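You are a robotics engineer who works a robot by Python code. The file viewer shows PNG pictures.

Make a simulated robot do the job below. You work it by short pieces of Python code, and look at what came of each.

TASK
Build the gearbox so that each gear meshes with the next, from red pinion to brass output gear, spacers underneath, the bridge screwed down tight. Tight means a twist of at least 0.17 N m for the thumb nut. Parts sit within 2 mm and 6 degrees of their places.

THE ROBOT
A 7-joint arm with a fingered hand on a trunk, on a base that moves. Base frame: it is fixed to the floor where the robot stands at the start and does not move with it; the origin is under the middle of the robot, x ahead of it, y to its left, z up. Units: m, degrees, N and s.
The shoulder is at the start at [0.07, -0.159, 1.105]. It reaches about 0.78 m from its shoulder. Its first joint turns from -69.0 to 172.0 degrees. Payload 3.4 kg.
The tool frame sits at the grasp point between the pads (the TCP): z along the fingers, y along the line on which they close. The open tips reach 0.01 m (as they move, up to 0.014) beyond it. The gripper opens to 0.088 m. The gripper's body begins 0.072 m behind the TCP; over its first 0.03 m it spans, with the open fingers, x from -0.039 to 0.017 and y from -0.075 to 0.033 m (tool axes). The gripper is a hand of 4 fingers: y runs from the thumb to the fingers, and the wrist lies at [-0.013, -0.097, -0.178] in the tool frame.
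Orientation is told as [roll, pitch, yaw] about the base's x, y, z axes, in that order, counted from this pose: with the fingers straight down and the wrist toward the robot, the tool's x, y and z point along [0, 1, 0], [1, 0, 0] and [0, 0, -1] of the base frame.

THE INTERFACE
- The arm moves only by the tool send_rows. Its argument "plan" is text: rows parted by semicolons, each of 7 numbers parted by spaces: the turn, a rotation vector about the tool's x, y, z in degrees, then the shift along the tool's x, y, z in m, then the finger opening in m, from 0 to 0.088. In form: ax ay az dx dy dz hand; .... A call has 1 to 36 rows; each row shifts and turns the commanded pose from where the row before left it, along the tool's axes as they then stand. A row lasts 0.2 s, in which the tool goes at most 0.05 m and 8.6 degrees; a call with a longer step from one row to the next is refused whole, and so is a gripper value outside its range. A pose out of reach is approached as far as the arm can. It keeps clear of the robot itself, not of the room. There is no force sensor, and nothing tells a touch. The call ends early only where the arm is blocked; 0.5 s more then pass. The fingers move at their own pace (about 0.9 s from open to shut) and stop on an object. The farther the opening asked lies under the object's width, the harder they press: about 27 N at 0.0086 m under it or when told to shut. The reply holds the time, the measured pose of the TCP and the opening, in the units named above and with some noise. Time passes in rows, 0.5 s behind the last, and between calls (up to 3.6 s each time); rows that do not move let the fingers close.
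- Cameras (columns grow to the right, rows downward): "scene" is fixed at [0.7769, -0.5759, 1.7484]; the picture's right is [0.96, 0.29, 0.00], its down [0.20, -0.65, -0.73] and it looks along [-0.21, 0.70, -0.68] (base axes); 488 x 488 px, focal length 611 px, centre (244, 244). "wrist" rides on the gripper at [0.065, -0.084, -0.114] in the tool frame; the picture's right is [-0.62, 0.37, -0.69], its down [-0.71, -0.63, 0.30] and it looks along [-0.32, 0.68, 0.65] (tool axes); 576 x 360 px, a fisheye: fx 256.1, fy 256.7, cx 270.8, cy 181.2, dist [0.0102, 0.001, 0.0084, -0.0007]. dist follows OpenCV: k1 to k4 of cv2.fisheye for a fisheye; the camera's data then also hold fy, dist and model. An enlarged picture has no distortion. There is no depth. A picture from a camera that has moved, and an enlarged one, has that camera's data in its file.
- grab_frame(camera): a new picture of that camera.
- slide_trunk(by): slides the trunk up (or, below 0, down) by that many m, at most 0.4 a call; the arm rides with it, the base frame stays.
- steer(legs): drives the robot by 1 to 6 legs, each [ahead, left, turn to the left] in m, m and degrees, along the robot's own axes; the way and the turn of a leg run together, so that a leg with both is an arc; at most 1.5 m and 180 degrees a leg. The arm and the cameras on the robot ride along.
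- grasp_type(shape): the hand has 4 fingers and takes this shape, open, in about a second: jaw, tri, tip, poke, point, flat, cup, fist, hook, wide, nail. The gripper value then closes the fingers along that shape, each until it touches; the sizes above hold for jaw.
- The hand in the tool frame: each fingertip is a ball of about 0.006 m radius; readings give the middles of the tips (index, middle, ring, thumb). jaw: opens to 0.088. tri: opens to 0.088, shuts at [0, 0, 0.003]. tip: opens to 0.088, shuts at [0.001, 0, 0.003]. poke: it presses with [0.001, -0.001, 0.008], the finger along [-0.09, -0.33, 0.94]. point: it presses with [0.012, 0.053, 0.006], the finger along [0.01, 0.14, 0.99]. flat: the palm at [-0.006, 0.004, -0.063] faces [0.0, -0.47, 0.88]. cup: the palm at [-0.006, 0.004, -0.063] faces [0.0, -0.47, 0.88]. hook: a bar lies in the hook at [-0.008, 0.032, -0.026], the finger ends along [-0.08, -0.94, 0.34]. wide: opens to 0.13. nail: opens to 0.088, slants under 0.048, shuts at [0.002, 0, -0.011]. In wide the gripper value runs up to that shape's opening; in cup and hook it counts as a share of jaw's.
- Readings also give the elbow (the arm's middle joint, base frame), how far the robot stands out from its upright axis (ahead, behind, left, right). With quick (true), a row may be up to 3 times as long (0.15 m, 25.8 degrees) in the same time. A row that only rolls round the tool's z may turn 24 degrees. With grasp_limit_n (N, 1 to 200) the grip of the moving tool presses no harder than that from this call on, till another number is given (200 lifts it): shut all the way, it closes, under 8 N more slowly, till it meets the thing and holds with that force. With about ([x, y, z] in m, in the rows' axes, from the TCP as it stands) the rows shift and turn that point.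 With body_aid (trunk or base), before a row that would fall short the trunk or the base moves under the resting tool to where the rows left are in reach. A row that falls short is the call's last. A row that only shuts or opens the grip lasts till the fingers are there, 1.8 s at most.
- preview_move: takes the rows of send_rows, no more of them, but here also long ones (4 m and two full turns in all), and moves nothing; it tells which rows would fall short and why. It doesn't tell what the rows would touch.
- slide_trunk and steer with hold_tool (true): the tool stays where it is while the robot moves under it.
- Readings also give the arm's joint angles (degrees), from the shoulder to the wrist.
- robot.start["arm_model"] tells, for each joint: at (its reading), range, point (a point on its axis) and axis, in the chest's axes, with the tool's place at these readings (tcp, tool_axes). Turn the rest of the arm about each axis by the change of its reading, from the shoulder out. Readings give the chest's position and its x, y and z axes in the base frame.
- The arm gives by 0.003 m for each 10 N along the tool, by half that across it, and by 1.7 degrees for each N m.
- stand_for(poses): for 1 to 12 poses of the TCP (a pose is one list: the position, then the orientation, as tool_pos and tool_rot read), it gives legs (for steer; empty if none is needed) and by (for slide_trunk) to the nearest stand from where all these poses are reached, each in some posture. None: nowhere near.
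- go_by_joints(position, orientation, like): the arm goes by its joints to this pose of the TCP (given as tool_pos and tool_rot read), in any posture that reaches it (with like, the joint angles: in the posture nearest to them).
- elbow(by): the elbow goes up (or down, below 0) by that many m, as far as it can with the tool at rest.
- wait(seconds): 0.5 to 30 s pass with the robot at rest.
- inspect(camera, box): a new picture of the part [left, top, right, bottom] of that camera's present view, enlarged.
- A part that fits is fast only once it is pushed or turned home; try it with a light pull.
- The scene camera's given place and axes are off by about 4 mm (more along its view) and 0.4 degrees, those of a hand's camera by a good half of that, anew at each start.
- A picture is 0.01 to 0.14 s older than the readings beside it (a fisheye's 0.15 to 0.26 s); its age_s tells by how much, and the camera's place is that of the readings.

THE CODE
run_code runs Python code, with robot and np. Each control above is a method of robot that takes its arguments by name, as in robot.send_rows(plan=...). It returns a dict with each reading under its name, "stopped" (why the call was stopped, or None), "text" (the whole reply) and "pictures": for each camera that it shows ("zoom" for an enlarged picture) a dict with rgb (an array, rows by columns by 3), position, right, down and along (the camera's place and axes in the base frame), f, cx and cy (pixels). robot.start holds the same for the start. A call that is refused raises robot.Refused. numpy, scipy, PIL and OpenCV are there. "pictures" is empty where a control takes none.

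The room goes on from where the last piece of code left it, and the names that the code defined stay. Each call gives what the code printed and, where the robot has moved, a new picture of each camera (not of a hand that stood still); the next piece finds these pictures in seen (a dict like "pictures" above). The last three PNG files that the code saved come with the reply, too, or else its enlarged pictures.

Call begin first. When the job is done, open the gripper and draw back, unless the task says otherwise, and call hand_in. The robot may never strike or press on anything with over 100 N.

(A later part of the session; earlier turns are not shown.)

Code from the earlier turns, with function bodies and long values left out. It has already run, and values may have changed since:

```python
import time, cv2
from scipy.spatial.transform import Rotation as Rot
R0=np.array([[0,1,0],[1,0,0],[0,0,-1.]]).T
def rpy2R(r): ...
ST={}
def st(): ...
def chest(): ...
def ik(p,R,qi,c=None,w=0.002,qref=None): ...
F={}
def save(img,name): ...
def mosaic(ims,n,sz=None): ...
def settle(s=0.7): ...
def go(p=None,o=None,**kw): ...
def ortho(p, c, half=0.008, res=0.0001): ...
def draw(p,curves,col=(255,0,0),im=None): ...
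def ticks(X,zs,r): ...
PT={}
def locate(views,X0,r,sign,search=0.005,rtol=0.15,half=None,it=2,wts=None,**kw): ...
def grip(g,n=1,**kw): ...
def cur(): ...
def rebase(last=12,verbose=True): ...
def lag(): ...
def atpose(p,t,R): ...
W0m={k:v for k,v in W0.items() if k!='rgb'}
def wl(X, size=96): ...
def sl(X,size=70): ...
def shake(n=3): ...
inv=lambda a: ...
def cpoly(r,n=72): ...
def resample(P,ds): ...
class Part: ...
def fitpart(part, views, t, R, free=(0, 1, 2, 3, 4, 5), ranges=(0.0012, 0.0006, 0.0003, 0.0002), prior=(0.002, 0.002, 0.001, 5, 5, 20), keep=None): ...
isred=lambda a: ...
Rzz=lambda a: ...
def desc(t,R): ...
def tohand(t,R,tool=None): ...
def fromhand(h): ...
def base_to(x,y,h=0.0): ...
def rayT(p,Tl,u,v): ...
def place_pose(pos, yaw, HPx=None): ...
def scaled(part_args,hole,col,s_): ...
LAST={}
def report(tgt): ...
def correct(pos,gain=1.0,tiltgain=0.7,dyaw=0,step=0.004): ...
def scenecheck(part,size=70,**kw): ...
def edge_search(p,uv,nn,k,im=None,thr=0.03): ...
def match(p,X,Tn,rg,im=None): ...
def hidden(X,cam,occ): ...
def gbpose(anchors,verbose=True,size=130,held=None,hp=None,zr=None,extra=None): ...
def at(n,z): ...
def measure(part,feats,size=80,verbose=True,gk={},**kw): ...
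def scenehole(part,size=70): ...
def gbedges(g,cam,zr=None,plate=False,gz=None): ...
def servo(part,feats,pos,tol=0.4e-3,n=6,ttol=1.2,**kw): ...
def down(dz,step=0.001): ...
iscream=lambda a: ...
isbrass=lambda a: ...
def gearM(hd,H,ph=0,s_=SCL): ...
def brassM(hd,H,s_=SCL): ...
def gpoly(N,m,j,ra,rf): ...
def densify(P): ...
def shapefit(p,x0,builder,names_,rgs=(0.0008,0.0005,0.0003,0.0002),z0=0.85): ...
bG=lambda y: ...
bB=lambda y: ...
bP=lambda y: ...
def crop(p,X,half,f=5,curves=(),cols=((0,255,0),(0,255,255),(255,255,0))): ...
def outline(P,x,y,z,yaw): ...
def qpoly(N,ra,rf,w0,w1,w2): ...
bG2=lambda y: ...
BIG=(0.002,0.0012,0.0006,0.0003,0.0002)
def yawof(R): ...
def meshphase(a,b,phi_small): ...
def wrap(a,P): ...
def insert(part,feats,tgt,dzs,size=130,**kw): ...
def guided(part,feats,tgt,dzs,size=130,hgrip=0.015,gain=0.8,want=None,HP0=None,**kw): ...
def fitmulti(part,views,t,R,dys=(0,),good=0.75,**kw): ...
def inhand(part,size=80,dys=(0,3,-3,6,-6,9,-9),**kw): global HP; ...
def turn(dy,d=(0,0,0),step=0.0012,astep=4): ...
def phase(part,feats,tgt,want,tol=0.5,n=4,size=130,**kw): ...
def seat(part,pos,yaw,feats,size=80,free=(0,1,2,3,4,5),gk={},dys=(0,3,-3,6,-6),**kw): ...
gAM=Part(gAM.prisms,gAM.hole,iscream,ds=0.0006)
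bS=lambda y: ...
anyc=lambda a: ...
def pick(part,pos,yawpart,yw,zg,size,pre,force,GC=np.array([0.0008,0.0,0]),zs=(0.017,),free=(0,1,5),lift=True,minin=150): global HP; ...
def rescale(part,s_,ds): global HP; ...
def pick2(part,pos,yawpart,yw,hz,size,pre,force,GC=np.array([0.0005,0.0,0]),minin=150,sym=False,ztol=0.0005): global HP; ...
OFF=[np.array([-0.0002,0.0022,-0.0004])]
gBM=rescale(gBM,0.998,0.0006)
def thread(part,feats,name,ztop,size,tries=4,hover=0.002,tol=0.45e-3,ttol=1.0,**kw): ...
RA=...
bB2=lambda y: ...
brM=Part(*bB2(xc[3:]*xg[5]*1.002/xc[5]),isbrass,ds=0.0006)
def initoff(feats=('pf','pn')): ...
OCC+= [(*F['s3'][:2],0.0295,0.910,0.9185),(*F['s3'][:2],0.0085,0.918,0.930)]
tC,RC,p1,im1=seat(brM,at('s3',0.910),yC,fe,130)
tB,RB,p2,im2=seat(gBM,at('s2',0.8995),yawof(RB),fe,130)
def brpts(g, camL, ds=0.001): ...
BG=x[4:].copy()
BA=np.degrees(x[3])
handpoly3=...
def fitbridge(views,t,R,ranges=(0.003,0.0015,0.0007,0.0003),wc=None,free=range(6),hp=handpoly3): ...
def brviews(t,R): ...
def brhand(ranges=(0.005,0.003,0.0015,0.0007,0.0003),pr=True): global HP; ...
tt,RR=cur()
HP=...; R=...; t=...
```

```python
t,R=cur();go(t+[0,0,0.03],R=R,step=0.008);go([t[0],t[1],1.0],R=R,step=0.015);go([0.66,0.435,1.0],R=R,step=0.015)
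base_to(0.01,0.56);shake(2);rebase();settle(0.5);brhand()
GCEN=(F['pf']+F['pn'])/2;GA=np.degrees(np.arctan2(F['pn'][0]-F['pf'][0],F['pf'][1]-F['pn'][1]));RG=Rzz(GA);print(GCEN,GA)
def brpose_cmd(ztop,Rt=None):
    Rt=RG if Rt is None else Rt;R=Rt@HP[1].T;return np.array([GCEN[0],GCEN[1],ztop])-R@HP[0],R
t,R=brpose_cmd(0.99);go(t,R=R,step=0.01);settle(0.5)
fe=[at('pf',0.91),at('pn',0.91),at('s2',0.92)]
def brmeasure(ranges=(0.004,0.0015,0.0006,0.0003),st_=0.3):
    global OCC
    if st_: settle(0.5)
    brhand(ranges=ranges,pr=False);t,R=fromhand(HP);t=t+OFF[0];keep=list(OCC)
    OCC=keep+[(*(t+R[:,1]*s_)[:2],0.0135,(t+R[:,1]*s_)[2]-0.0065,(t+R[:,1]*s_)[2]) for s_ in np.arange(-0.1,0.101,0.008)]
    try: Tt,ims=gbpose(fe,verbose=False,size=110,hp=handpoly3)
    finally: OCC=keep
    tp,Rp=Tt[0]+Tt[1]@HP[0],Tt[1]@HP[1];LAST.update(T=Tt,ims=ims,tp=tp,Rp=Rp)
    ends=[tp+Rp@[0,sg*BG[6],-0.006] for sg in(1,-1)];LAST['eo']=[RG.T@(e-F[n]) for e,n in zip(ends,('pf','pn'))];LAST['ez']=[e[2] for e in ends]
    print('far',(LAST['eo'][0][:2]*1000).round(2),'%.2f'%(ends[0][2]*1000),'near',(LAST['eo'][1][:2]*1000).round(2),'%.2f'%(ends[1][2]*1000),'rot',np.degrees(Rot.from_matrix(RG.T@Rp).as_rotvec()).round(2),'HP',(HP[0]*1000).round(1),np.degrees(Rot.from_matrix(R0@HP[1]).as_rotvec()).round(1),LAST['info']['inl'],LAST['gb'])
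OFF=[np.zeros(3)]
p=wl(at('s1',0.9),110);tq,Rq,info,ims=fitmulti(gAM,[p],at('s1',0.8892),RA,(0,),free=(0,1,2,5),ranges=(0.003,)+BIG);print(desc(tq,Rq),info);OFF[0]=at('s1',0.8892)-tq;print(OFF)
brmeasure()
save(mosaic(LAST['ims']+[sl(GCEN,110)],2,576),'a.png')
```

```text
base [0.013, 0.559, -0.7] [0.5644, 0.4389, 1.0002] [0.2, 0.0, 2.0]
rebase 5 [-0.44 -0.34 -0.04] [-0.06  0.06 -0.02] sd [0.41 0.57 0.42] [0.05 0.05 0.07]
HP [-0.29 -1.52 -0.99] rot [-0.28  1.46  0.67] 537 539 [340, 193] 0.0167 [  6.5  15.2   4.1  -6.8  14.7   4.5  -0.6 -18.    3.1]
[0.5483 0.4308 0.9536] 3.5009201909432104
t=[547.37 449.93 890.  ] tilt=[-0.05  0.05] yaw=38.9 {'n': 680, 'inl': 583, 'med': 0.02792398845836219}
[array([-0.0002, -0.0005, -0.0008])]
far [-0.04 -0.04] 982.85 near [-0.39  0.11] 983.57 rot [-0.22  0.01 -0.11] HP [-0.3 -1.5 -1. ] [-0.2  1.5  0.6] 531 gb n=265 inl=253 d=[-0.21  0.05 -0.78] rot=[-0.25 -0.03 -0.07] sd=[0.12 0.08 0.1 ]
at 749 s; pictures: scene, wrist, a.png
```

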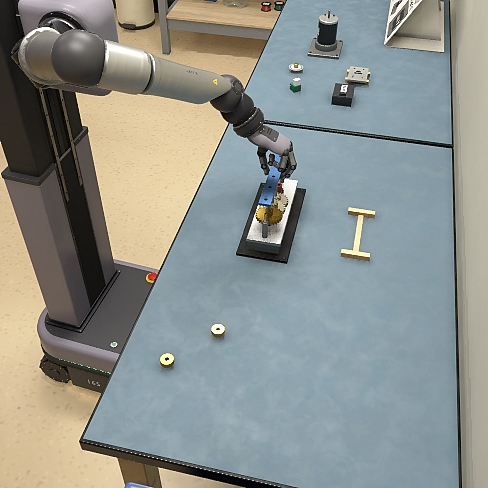

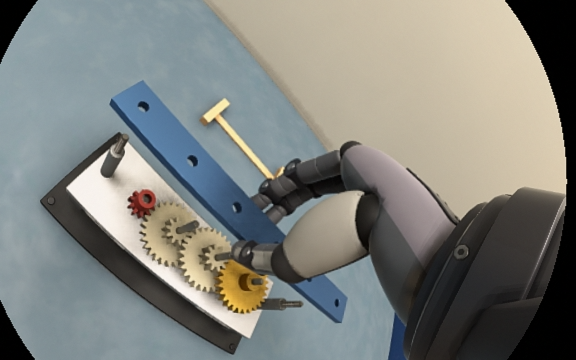

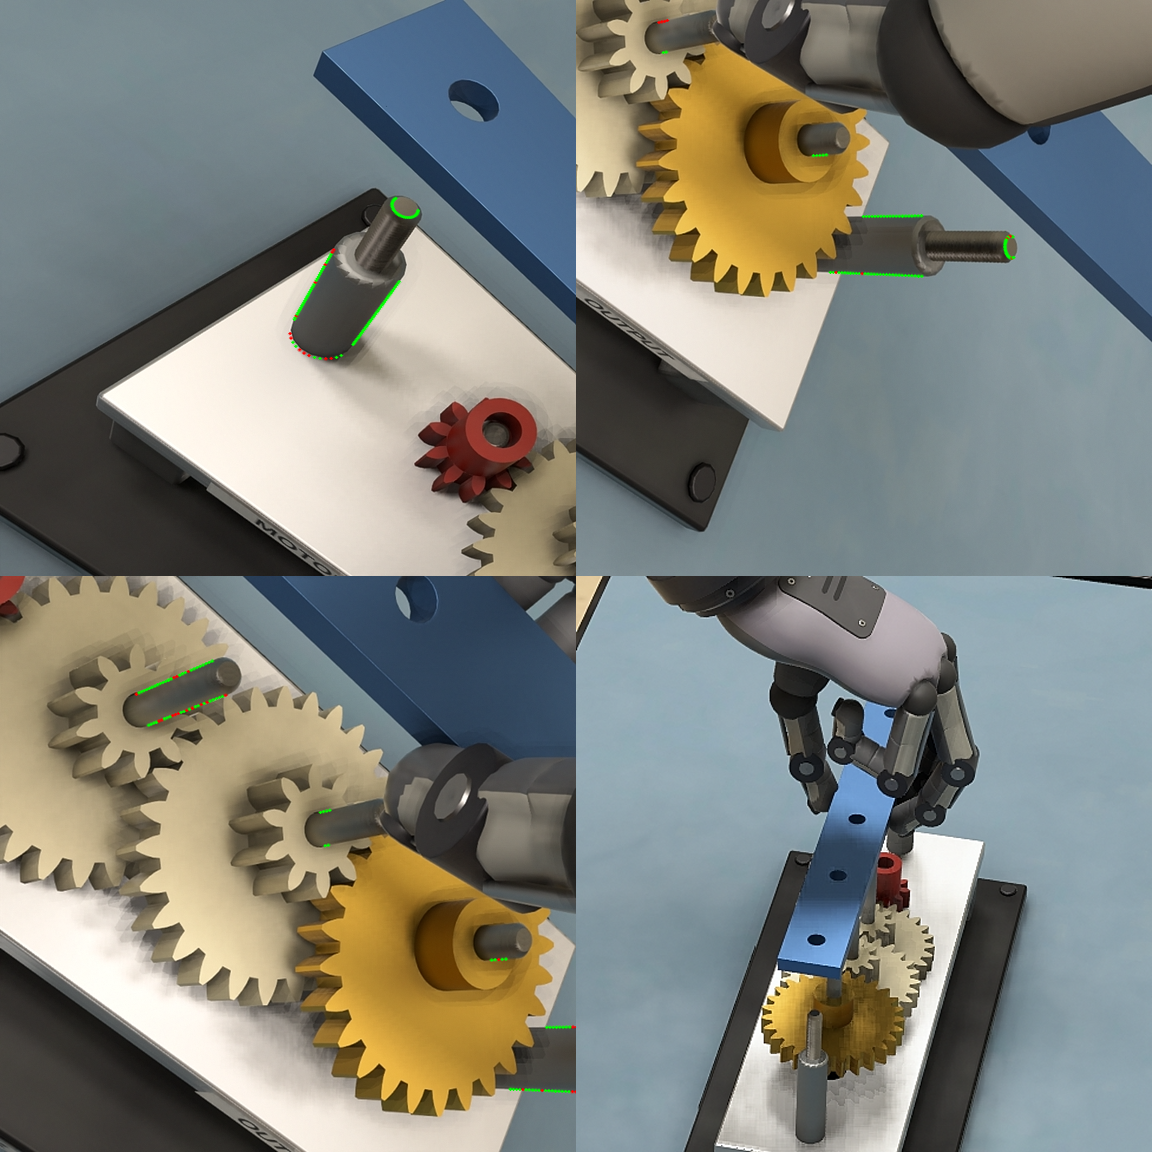

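```python
def hidden(X,cam,occ):
    h=np.zeros(len(X),bool);d=cam-X;ex=np.zeros(len(X),bool)
    if NEX[0]: ex[-NEX[0]:]=True
    for cx,cy,r,z0,z1 in occ:
        for z in np.linspace(z0,z1,max(2,int((z1-z0)/0.001))):
            t=(z-X[:,2])/d[:,2];q=X[:,:2]+t[:,None]*d[:,:2]
            h|=(t>=-0.003)&(np.hypot(q[:,0]-cx,q[:,1]-cy)<r)&(~ex|(z1>X[:,2]+0.003))
    return h
NEX=[0]
Tt=LAST['T'];GP={}
for n,M,pos,Rr in(('s1',gAM,at('s1',0.8892),RA),('s2',gBM,at('s2',0.8996),RB),('s3',brM,at('s3',0.910),RC)):
    p=atpose(wl(pos+[0,0,0.01],120),*Tt);tq,Rq,info,ims=fitpart(M,[p],pos,Rzz(yawof(Rr)),free=(0,1,2,5),ranges=BIG[1:]);GP[n]=(M,tq,Rq);print(n,(tq-pos)*1000,yawof(Rq),info)
def gearedges():
    X=[];Tn=[]
    for n,(M,t,R) in GP.items():
        P,z0,z1,ph=M.prisms[0];pts,tn=resample(P,0.0015);X.append(np.c_[pts,np.full(len(pts),z1)]@R.T+t);Tn.append(np.c_[tn,0*tn[:,0]]@R.T)
    return np.vstack(X),np.vstack(Tn)
EXT=gearedges()
_gbp=gbpose
def gbpose(anchors,**kw):
    if EXT is None: return _gbp(anchors,**kw)
    NEX[0]=len(EXT[0])
    try: return _gbp(anchors,extra=EXT,**kw)
    finally: NEX[0]=0
def brcorrect(zb,gain=1.0,rg=1.0,step=0.004,pitch=0.0):
    tp,Rp=LAST['tp'],LAST['Rp'];t,R=cur();rv=Rot.from_matrix(Rot.from_euler('x',pitch,degrees=True).as_matrix()@RG.T@Rp).as_rotvec()
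    rv=-rv*rg*np.array([abs(rv[0])>np.radians(0.25),abs(rv[1])>np.radians(0.8),abs(rv[2])>np.radians(0.2)])
    Rn=Rot.from_rotvec(RG@rv).as_matrix()@R;mid=tp+Rp@[0,0,-0.006];d=np.array([GCEN[0],GCEN[1],zb])-mid;d[:2]*=gain
    hb=HP[0]+HP[1]@[0,0,-0.006];go(t+R@hb+d-Rn@hb,R=Rn,step=step,astep=2)
brcorrect(0.965,step=0.006);brmeasure()
brcorrect(0.9562);brmeasure()
save(mosaic(LAST['ims']+[sl(GCEN,110)],2,576),'a.png')
```

```text
s1 [-0.0234  0.1263 -0.1598] 38.92526217364511 {'n': 678, 'inl': 569, 'med': 0.02622647567242211}
s2 [-0.197   0.1655  0.6045] 25.777500067876137 {'n': 665, 'inl': 592, 'med': 0.023805045538004763}
s3 [0.0287 0.2089 0.1438] 25.864439747477423 {'n': 506, 'inl': 436, 'med': 0.03735017287580205}
far [-0.71 -0.53] 965.50 near [-1.01 -0.38] 965.99 rot [-0.14  0.1  -0.09] HP [-0.3 -1.5 -1. ] [-0.2  1.5  0.6] 502 gb n=520 inl=502 d=[-1.02 -0.45 -0.04] rot=[-0.19  0.05 -0.06] sd=[0.14 0.08 0.07]
far [ 4.52 -0.32] 953.67 near [-4.3   0.06] 957.11 rot [-1.06 -1.72 -2.61] HP [ 0.  -2.  -0.7] [-1.2 -0.3 -1.9] 518 gb n=457 inl=435 d=[-0.59 -0.79 -0.58] rot=[-0.19  0.03 -0.06] sd=[0.12 0.08 0.07]
at 752 s; pictures: scene, wrist, a.png
```

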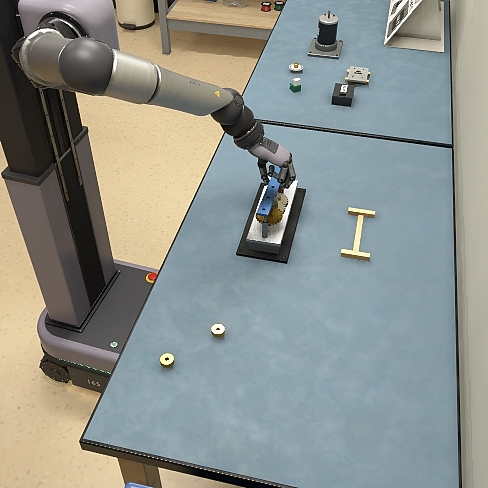

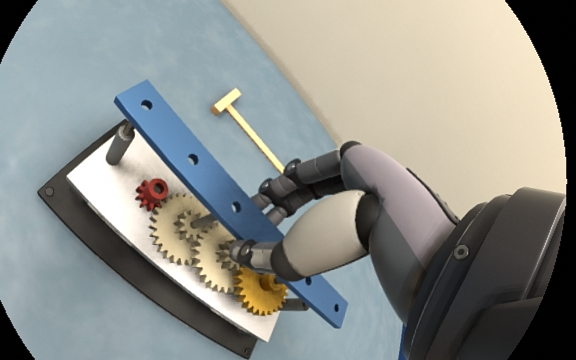

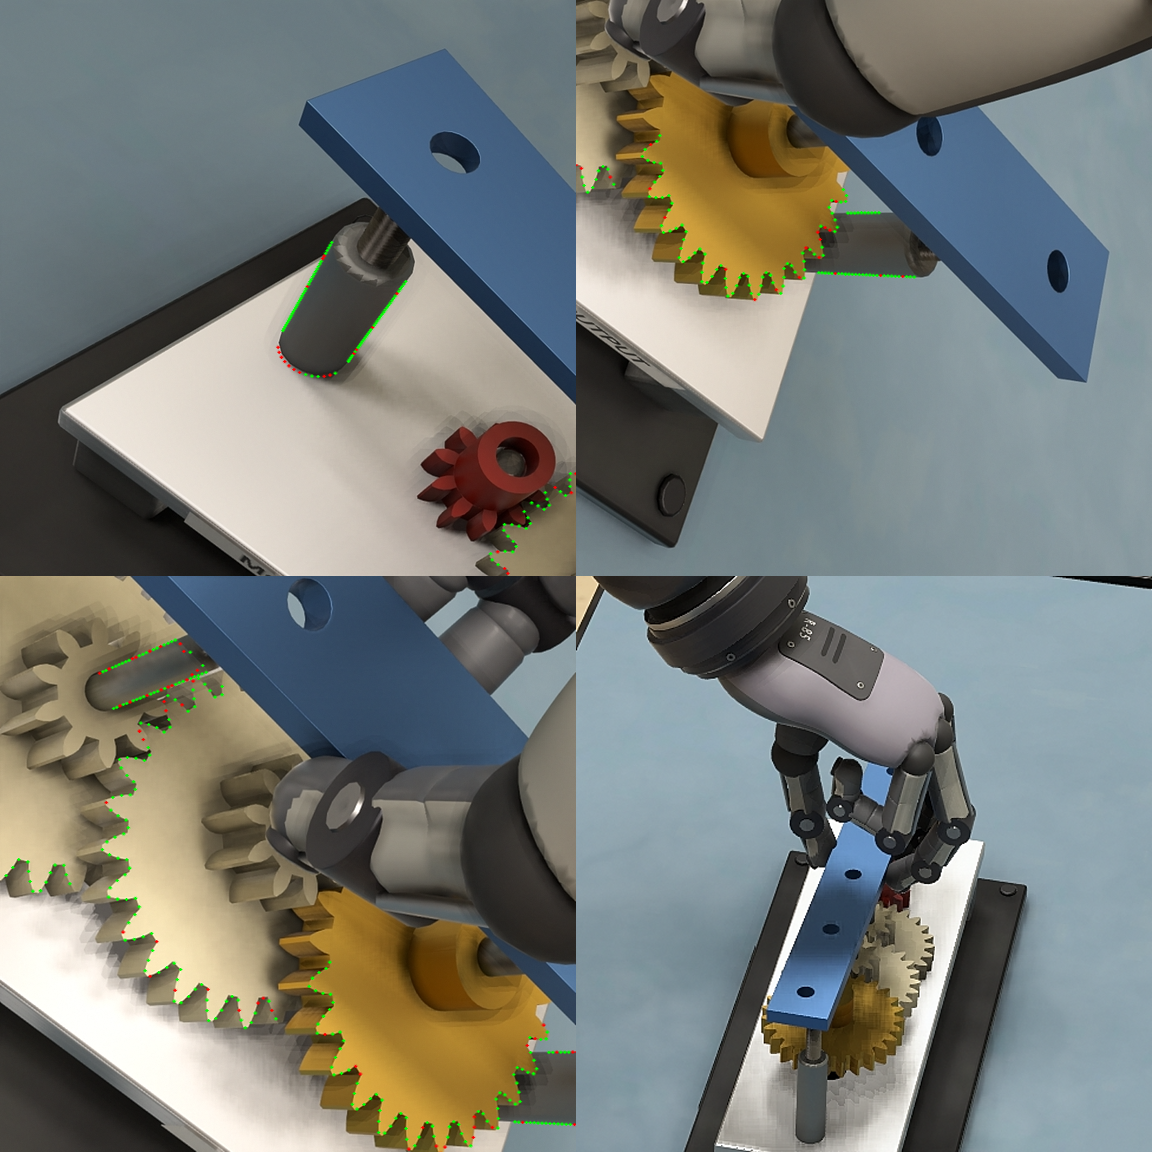

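```python
down(-0.002);brmeasure()
done=False
for i in range(10):
    eo=max(np.linalg.norm(e[:2]) for e in LAST['eo'])
    if eo<0.0008 and min(LAST['ez'])>0.9537:
        down(max(LAST['ez'])-0.9533+0.0035,0.002);brmeasure();done=max(LAST['ez'])<0.9522;break
    brcorrect(0.9565,gain=0.8,rg=0.9);brmeasure()
print(done)
save(mosaic(LAST['bim']+[sl(GCEN,110)],3,500),'a.png')
```

```text
far [-0.12 -0.81] 956.79 near [-2.03 -0.63] 959.53 rot [-0.83 -2.94 -0.55] HP [-0.8 -3.2 -0.8] [-0.9 -1.5  0.2] 107 gb n=463 inl=438 d=[-0.78 -0.57  0.13] rot=[-0.17  0.04 -0.05] sd=[0.14 0.08 0.07]
far [6.58 2.14] 950.69 near [1.55 2.47] 957.59 rot [ -2.33 -23.58  -1.05] HP [ 1.1 -1.5  2.4] [ -3.4 -24.6  -0.7] 166 gb n=445 inl=423 d=[-0.56  0.18  0.46] rot=[ 0.15 -0.17  0.07] sd=[0.14 0.09 0.09]
far [ 0.85 -0.66] 957.02 near [ 3.52 -0.47] 954.06 rot [ 0.93 -7.73  0.73] HP [ 0.  -1.7  1.6] [ -2.3 -30.2   0.5] 156 gb n=156 inl=132 d=[ 0.2   0.19 -1.32] rot=[-0.01  0.01 -0.01] sd=[0.16 0.16 0.27]
far [-2.18 -1.71] 963.02 near [-1.4  -1.47] 957.18 rot [ 1.69 16.11  0.47] HP [-0.7 -3.6 -0.7] [ -0.9 -13.2   0.9] 240 gb n=49 inl=41 d=[ 0.32 -0.66 -0.9 ] rot=[ 0.01 -0.02  0.09] sd=[0.25 0.21 0.42]
far [4.86 2.71] 947.02 near [-0.92  3.36] 959.65 rot [ -3.91 -11.04  -1.35] HP [ 2.5 -1.1  2.8] [ -4.4 -26.   -1.3] 166 gb n=287 inl=265 d=[-0.32 -0.14 -0.2 ] rot=[-0.29  0.03  0.44] sd=[0.15 0.13 0.12]
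far [-1.3  -1.28] 959.32 near [ 1.05 -1.07] 955.15 rot [1.21 4.66 0.75] HP [ 0.8 -1.8  1.8] [ -3.2 -20.1  -0.2] 173 gb n=113 inl=97 d=[-0.01 -0.23 -0.49] rot=[-0.   -0.03  0.39] sd=[0.29 0.17 0.3 ]
far [-2.25 -1.65] 961.28 near [-0.87 -1.39] 954.72 rot [1.93 4.87 0.49] HP [-0.7 -2.8  0.3] [ -1.6 -15.7   0.3] 190 gb n=168 inl=158 d=[-0.6  -0.15 -0.68] rot=[ 0.18 -0.01  0.42] sd=[0.15 0.2  0.18]
far [3.11 1.6 ] 950.83 near [0.91 1.9 ] 958.02 rot [-2.19 -9.1  -0.48] HP [ 1.2 -1.1  2.7] [ -3.7 -25.4  -0.2] 164 gb n=252 inl=238 d=[-0.31  0.16 -0.16] rot=[-0.06  0.05  0.29] sd=[0.24 0.15 0.21]
far [-0.92 -0.55] 957.06 near [-0.37 -0.4 ] 956.20 rot [0.25 2.11 0.17] HP [ 0.5 -1.5  2.2] [ -3.2 -21.4  -0.2] 172 gb n=129 inl=114 d=[-0.91 -0.02 -0.57] rot=[ 0.01 -0.89  0.46] sd=[0.87 0.16 0.42]
far [1.04 0.15] 956.69 near [1.27 0.3 ] 956.75 rot [-0.01 -7.99  0.07] HP [ 0.5 -1.2  2.5] [ -3.3 -30.3   0.1] 181 gb n=148 inl=138 d=[-0.68  0.28 -0.08] rot=[-0.01 -0.25  0.33] sd=[0.46 0.16 0.21]
far [-1.32 -2.29] 963.77 near [-1.8  -1.98] 955.89 rot [ 2.35 16.26  0.19] HP [-0.9 -3.4 -0.4] [ -1.1 -13.4   0.5] 240 gb n=59 inl=48 d=[-0.1  -0.52 -0.55] rot=[ 0.   -0.01  0.11] sd=[0.21 0.19 0.34]
False
at 773 s; pictures: scene, wrist, a.png
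```

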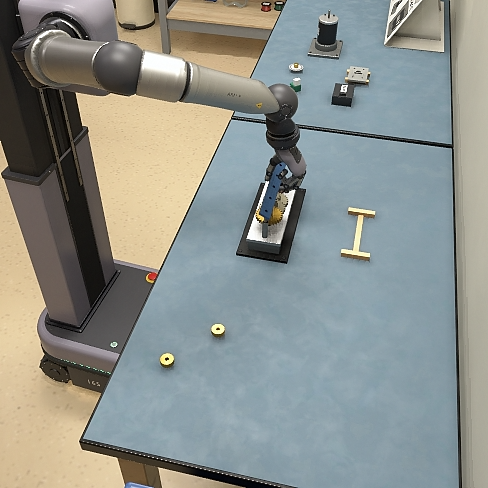

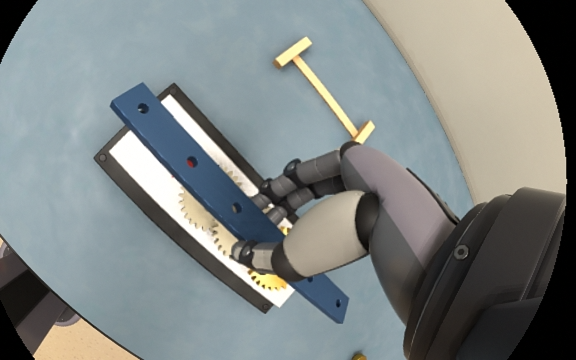

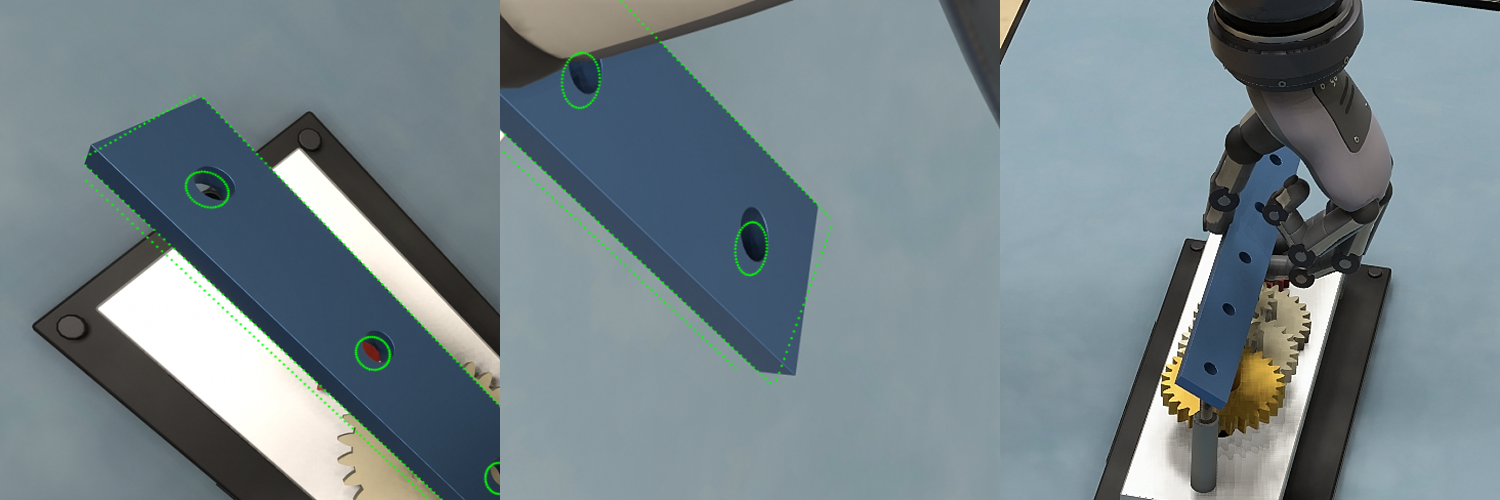

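```python
def brhand(ranges=(0.004,0.0015,0.0006,0.0003),pr=True):
    global HP
    nom=(np.array([-0.0002,-0.0016,-0.001]),R0.T.copy());t,R=fromhand(HP if HP is not None else nom);vs=brviews(*fromhand(nom));wc=atpose(W0m,*cur());best=None
    starts=[(t,R,ranges)]+[(fromhand(nom)[0],fromhand(nom)[1]@Rot.from_euler('xz',[a,b],degrees=True).as_matrix(),(0.003,0.0015,0.0006,0.0003)) for a in(0,-1.5,1.5) for b in(0,1.5,-1.5,3,-3)]
    for t,R,rg in starts:
        o=fitbridge(vs,t,R,ranges=rg,wc=wc)
        if best is None or o[2]['inl']>best[2]['inl']: best=o
        if best[2]['inl']>420: break
    t,R,info,ims=best;LAST['bim']=ims;LAST['info']=info
    if info['inl']<360: save(mosaic(ims,2),'a.png');raise Exception('poor bridge fit %s'%info)
    HP=tohand(t,R)
    if pr: print('HP',(HP[0]*1000).round(2),'rot',np.degrees(Rot.from_matrix(R0@HP[1]).as_rotvec()).round(2),info['inl'],info['n'])
HP=None;brhand();print(desc(*fromhand(HP)),lag())
down(-0.015,0.003);settle(0.5);brhand()
t,R=brpose_cmd(0.980);go(t,R=R,step=0.004,astep=3);brmeasure();st()
save(mosaic(LAST['bim']+[sl(GCEN,110)],3,500),'a.png')
```

```text
HP [-0.61 -1.53 -0.67] rot [-1.13  0.48  0.38] 407 487
t=[550.37 429.34 965.41] tilt=[28.88 -0.38] yaw=4.6 (array([-0.8,  0. , -1.1]), array([-0.2, -0.2,  0.3]))
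HP [-0.61 -1.54 -0.67] rot [-1.14  0.47  0.38] 436 514
far [ 0.18 -0.05] 973.86 near [0.67 0.1 ] 974.13 rot [-0.08  0.2   0.15] HP [-0.7 -1.5 -0.6] [-1.2  0.6  0.4] 534 gb n=564 inl=522 d=[0.4  0.12 0.05] rot=[-0.02  0.02  0.12] sd=[0.13 0.09 0.07]
{'time': 777.8, 'tool_pos': [0.5506, 0.4314, 0.979], 'tool_rot': [1.2, -0.3, 3.2], 'finger_gap': 0.0156, 'joint angles': [125.7, 39.7, 38.4, 109.6, -114.4, -38.8, 78.5], 'elbow': [0.2718, 0.2329, 1.3065], 'robot x, y, heading': [0.013, 0.559, -0.7], 'chest position': [0.0116, 0.559, 1.19]}
at 778 s; pictures: scene, wrist, a.png
```

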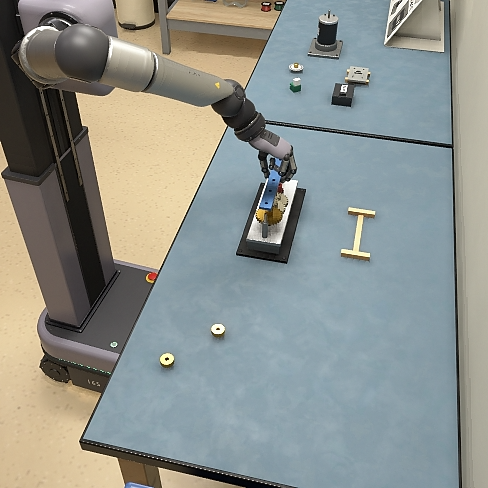

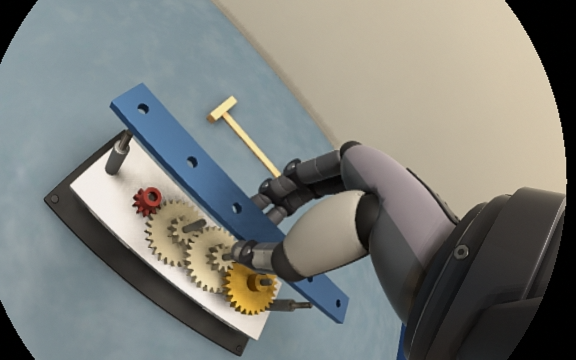

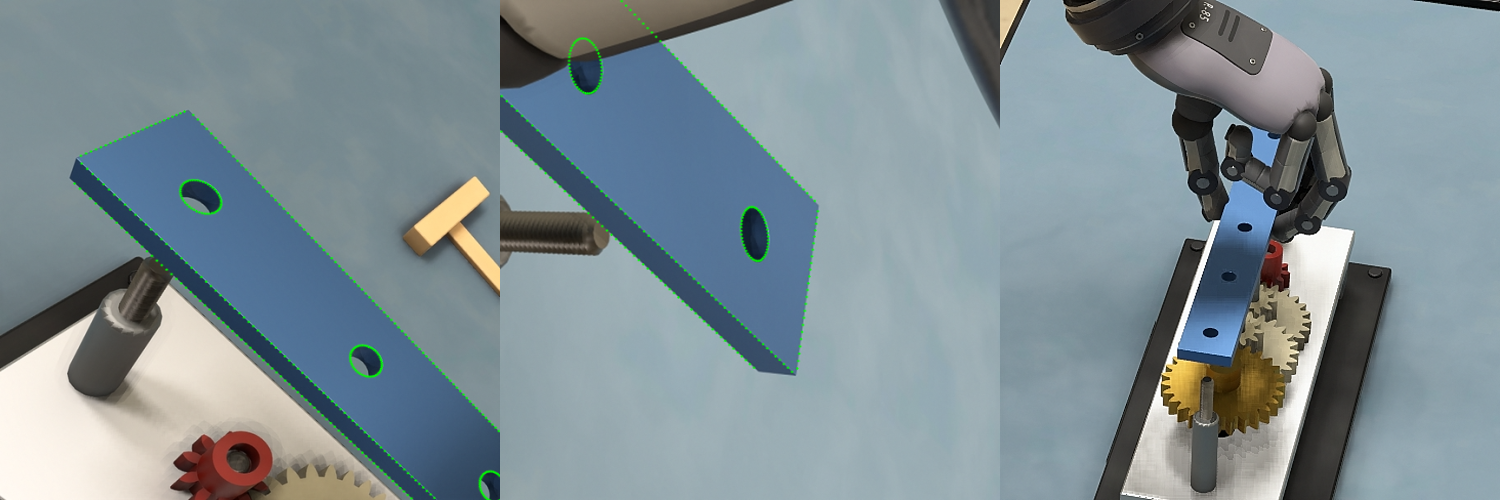

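```python
def sane():
    rv=np.degrees(Rot.from_matrix(RG.T@LAST['Rp']).as_rotvec());n=int(LAST['gb'].split('inl=')[1].split()[0])
    assert np.abs(rv).max()<5 and n>250,(rv,n)
done=False
brcorrect(0.960,step=0.006,gain=0.7);brmeasure();sane()
for i in range(7):
    eo=max(np.linalg.norm(e[:2]) for e in LAST['eo'])
    if eo<0.0008 and min(LAST['ez'])>0.9537 and max(LAST['ez'])<0.959:
        down(max(LAST['ez'])-0.9533+0.003,0.002);brmeasure();done=max(LAST['ez'])<0.9522;break
    brcorrect(0.9565,gain=0.8,rg=0.9);brmeasure();sane()
print(done)
save(mosaic(LAST['bim']+[sl(GCEN,110)],3,500),'a.png')
```

```text
far [-1.22 -0.61] 959.28 near [-0.66 -0.46] 959.36 rot [-0.02  0.33  0.17] HP [-0.7 -1.5 -0.6] [-1.2  0.7  0.4] 519 gb n=476 inl=456 d=[-0.62 -0.49 -0.63] rot=[0.04 0.14 0.14] sd=[0.15 0.08 0.08]
far [-0.62 -0.42] 957.06 near [-0.07 -0.27] 957.11 rot [-0.02  0.34  0.16] HP [-0.7 -1.5 -0.6] [-1.2  0.6  0.4] 507 gb n=436 inl=423 d=[-0.76 -0.74 -0.04] rot=[0.04 0.17 0.13] sd=[0.14 0.08 0.07]
far [0.72 0.14] 949.32 near [0.7  0.29] 950.32 rot [-0.3   0.17 -0.01] HP [-0.6 -2.2 -0.6] [-1.5  0.4  0.3] 522 gb n=394 inl=377 d=[ 0.89 -0.06 -0.45] rot=[0.01 0.18 0.13] sd=[0.15 0.08 0.08]
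True
at 783 s; pictures: scene, wrist, a.png
```

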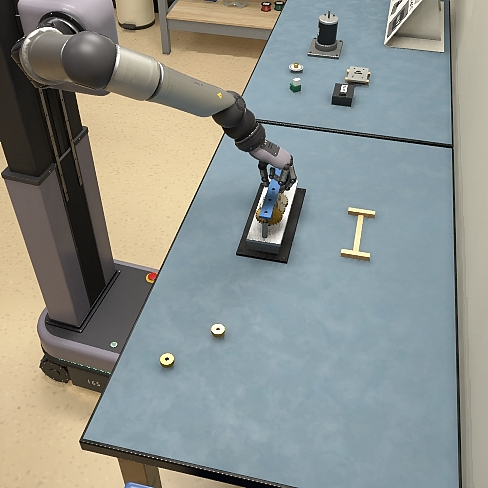

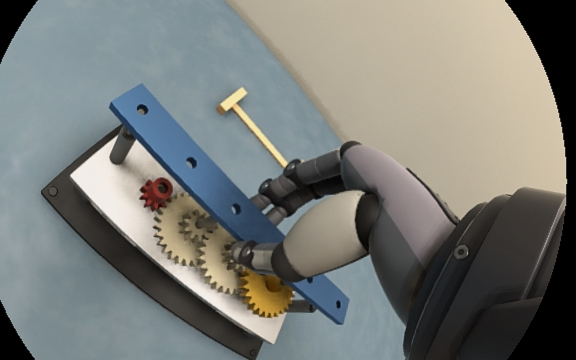

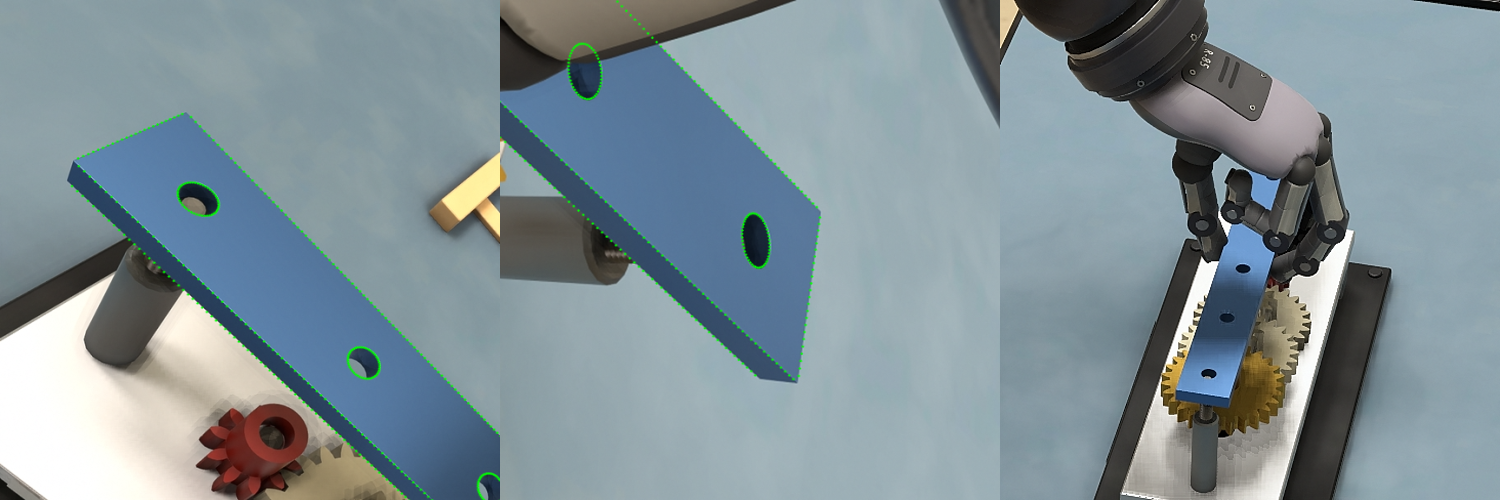

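```python
t,R=cur();go(t+[-0.0005,0,-0.003],R=R,step=0.001);brmeasure()
for dz in (0.003,0.003,0.003,0.003,0.002,0.0015):
    z0=list(LAST['ez']);down(dz);brmeasure()
    if min(a-b for a,b in zip(z0,LAST['ez']))<dz-0.0016: print('HELD');break
save(mosaic(LAST['bim']+[sl(GCEN,110)],3,500),'a.png')
```

```text
far [ 0.58 -0.26] 946.75 near [ 0.64 -0.1 ] 948.30 rot [-0.46  0.14  0.02] HP [-0.7 -2.1 -0.7] [-1.6  0.6  0.3] 526 gb n=393 inl=370 d=[ 1.24 -0.44  0.16] rot=[-0.01  0.04  0.13] sd=[0.09 0.07 0.08]
far [0.53 0.33] 944.72 near [0.55 0.49] 946.49 rot [-0.53  0.03  0.01] HP [-0.8 -2.1 -0.6] [-1.6  0.5  0.3] 501 gb n=384 inl=372 d=[1.08 0.32 1.31] rot=[-0.05 -0.01  0.13] sd=[0.06 0.06 0.07]
far [0.5  0.28] 940.47 near [0.61 0.44] 942.80 rot [-0.69  0.09  0.03] HP [-0.7 -2.1 -0.5] [-1.8  0.6  0.3] 484 gb n=352 inl=336 d=[1.16 0.13 0.4 ] rot=[0.01 0.   0.16] sd=[0.06 0.06 0.07]
far [ 0.18 -0.13] 936.72 near [0.57 0.05] 940.22 rot [-1.04  0.34  0.11] HP [-0.7 -2.1 -0.6] [-2.2  0.8  0.3] 461 gb n=333 inl=322 d=[ 1.03 -0.24  0.2 ] rot=[-0.01 -0.01  0.15] sd=[0.05 0.05 0.06]
far [-0.08 -0.45] 933.73 near [ 0.23 -0.28] 935.86 rot [-0.63  0.26  0.09] HP [-0.6 -1.9 -0.4] [-1.8  0.7  0.4] 471 gb n=320 inl=310 d=[ 0.59 -0.67 -0.32] rot=[-0.02  0.    0.12] sd=[0.05 0.06 0.07]
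far [ 0.34 -0.21] 931.96 near [ 0.4  -0.05] 934.77 rot [-0.83  0.15  0.02] HP [-0.6 -2.1 -0.4] [-2.   0.6  0.3] 476 gb n=284 inl=266 d=[ 1.05 -0.47  0.27] rot=[-0.02  0.    0.14] sd=[0.06 0.06 0.07]
far [ 0.32 -0.2 ] 931.25 near [ 0.42 -0.05] 931.95 rot [-0.21  0.16  0.03] HP [-0.6 -2.1 -0.5] [-1.3  0.6  0.3] 466 gb n=273 inl=254 d=[ 1.02 -0.51 -0.06] rot=[-0.   -0.    0.16] sd=[0.05 0.06 0.07]
at 793 s; pictures: scene, wrist, a.png
```

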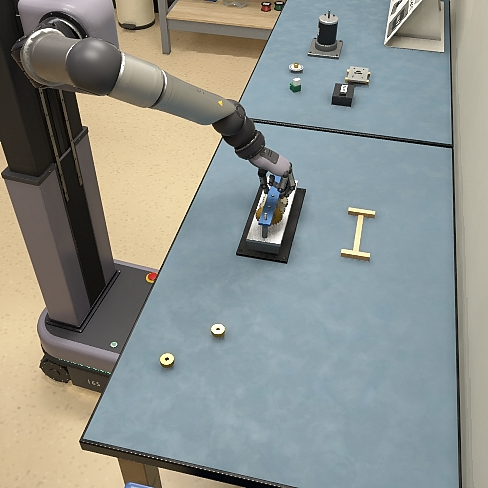

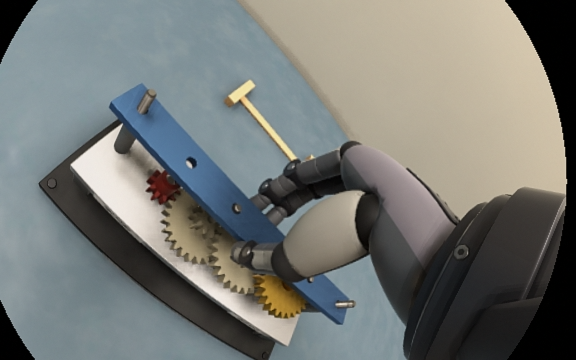

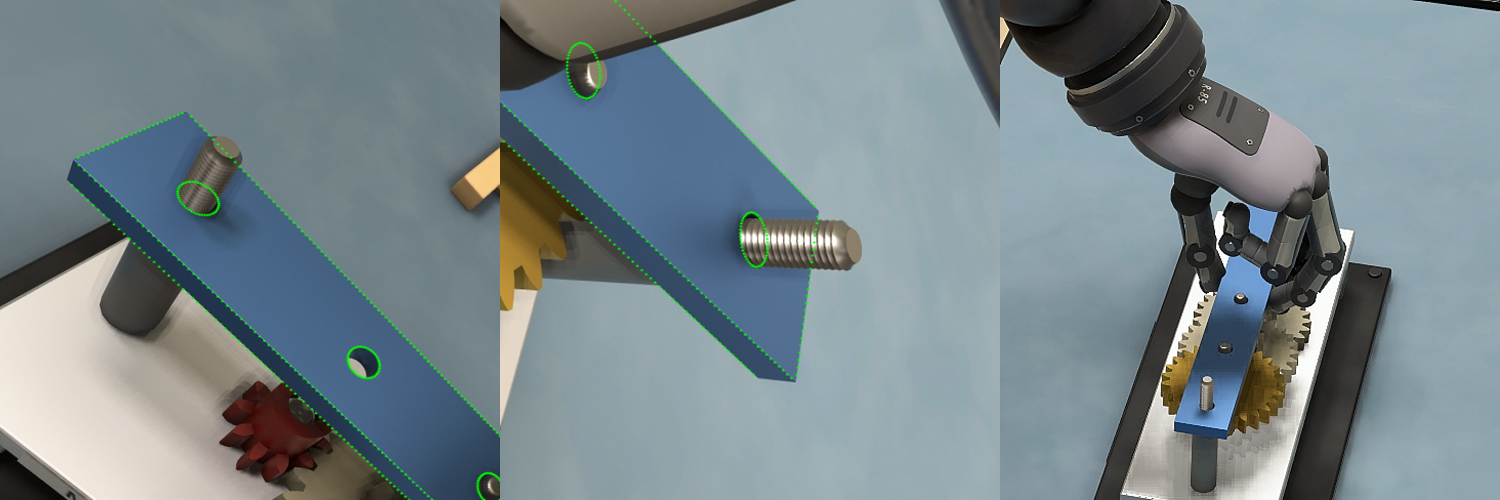

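```python
down(0.0007);grip(0.04,3);down(-0.012,0.003);down(-0.035,0.008);settle()
BR=[(*(GCEN+RG[:,1]*s_)[:2],0.0135,0.931,0.9375) for s_ in np.arange(-0.104,0.105,0.008)]
OCC+=BR
def brseat():
    Tt,ims=gbpose(fe,verbose=True,size=110,hp=handpoly3);t=np.r_[GCEN[:2],0.9372];vs=[atpose(p,*Tt) for p in brviews(t,RG)]
    t,R,info,ims=fitbridge(vs,t,RG,ranges=(0.0015,0.0007,0.0003),wc=atpose(W0m,*Tt));print(desc(t,R),(t-GCEN)[:2]*1000,info,[round((t+R@[0,sg*BG[6],-0.006])[2]*1000,2) for sg in(1,-1)]);return t,R,ims
tb,Rb_,ims=brseat();save(mosaic(ims+[sl(GCEN,110)],3,500),'a.png')
q=np.array(ST['joint angles']);c=chest()
for n in('pf','pn'):
    for rngs in (np.arange(0,131,15),np.arange(0,-131,-15)):
        qq=q.copy()
        for yw in rngs:
            qq,e=ik(at(n,0.955),rpy2R([0,0,yw]),qq,c);print(n,yw,qq.round(0),round(e,3)) if yw%30==0 else None
```

```text
gb n=368 inl=346 d=[ 2.3  -0.4  -0.59] rot=[-0.03  0.03  0.14] sd=[0.11 0.1  0.09]
t=[548.63 430.72 937.25] tilt=[ 0.2  -0.04] yaw=3.5 [ 0.359  -0.0949] {'n': 571, 'inl': 522, 'per': [400, 165]} [np.float64(931.34), np.float64(931.16)]
pf 0 [ 118.   23.   45.  106. -118.  -47.   97.] 0.0
pf 30 [ 121.   27.   39.  104. -108.  -23.   60.] 0.0
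pf 60 [103.  39.  62.  94. -70. -34. -17.] 0.0
pf 90 [ 91.  35.  77.  78. -54. -56. -62.] 0.0
pf 120 [ 88.  23.  81.  57. -49. -81. -93.] 0.0
pf 0 [ 118.   23.   45.  106. -118.  -47.   97.] 0.0
pf -30 [ 116.   14.   48.  100. -107.  -66.  118.] 0.0
pf -60 [112.   6.  51.  86. -92. -81. 134.] 0.0
pf -90 [105.  -0.  52.  68. -79. -95. 148.] 0.0
pf -120 [  98.   -6.   54.   45.  -68. -106.  162.] 0.0
pn 0 [ 127.   50.   30.  105. -114.  -32.   68.] 0.0
pn 30 [117.  59.  43.  97. -77. -29.  -2.] 0.0
pn 60 [101.  58.  63.  82. -50. -48. -56.] 0.0
pn 90 [ 94.  48.  70.  62. -41. -72. -89.] 0.0
pn 120 [  90.   33.   71.   39.  -42.  -96. -118.] 0.0
pn 0 [ 127.   50.   30.  105. -114.  -32.   68.] 0.0
pn -30 [ 124.   42.   34.  105. -117.  -54.  102.] 0.0
pn -60 [ 119.   33.   38.   97. -104.  -70.  122.] 0.0
pn -90 [113.  26.  42.  82. -88. -84. 137.] 0.0
pn -120 [106.  20.  45.  63. -74. -96. 151.] 0.0
at 798 s; pictures: scene, wrist, a.png
```

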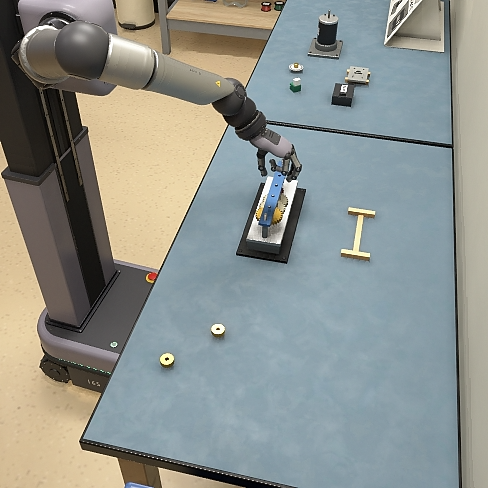

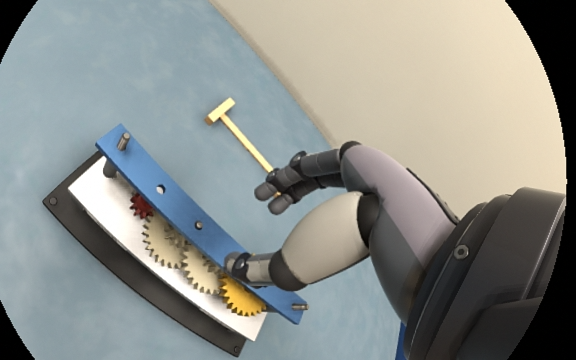

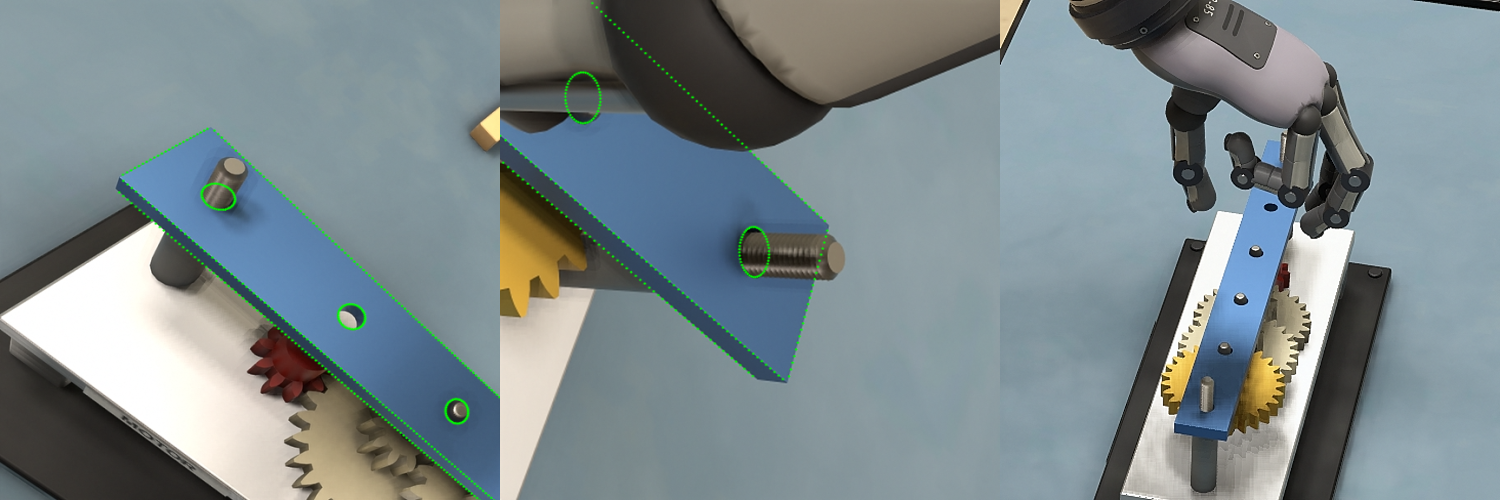

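```python
t,R=cur();go([t[0],t[1],1.01],R=R,step=0.02);go([0.50,0.2,1.0],[0,0,0],step=0.025);grip(0.04,1)
go([0.45,0.16,0.92],[0,0,0],step=0.02);settle();rebase(5)
pside=wl([*PT['nut1'][:2],0.857],50)
go([*PT['nut1'][:2],0.92],[0,0,0],step=0.02);go([*PT['nut1'][:2],0.895],[0,0,0],step=0.01);settle();rebase(5);st()
pN=wl([*PT['nut1'][:2],0.858],72);XN,e,rr,sc,vis=locate([pN],PT['nut1'],0.0033,1);print(XN,sc,rr)
save(mosaic([draw(pside,ticks(PT['nut1'],[0.8647,0.854],0.0123)+ticks(PT['nut1'],[0.85],0.007)) if False else pside,pN],2,700),'a.png')
save(cv2.resize(ortho(pN,XN,0.016,0.00005),(640,640)),'b.png')
```

```text
rebase 37 [ 1.94 -0.01  0.59] [-0.15 -0.07  0.15] sd [0.75 0.84 0.8 ] [0.06 0.11 0.05]
rebase 39 [-0.17 -0.08  0.35] [-0.08 -0.07  0.03] sd [0.6  0.86 0.75] [0.11 0.07 0.02]
{'time': 807.9, 'tool_pos': [0.5315, 0.094, 0.895], 'tool_rot': [-0.2, 0.0, -0.1], 'finger_gap': 0.0397, 'joint angles': [116.3, 69.3, 29.0, 73.9, -57.5, -22.5, -16.3], 'elbow': [0.1842, 0.1414, 1.2152], 'robot x, y, heading': [0.013, 0.559, -0.7], 'chest position': [0.0101, 0.5585, 1.1881]}
[0.5311 0.0948 0.8647] [0.77] [np.float64(3.3)]
at 808 s; pictures: scene, wrist, a.png, b.png
```

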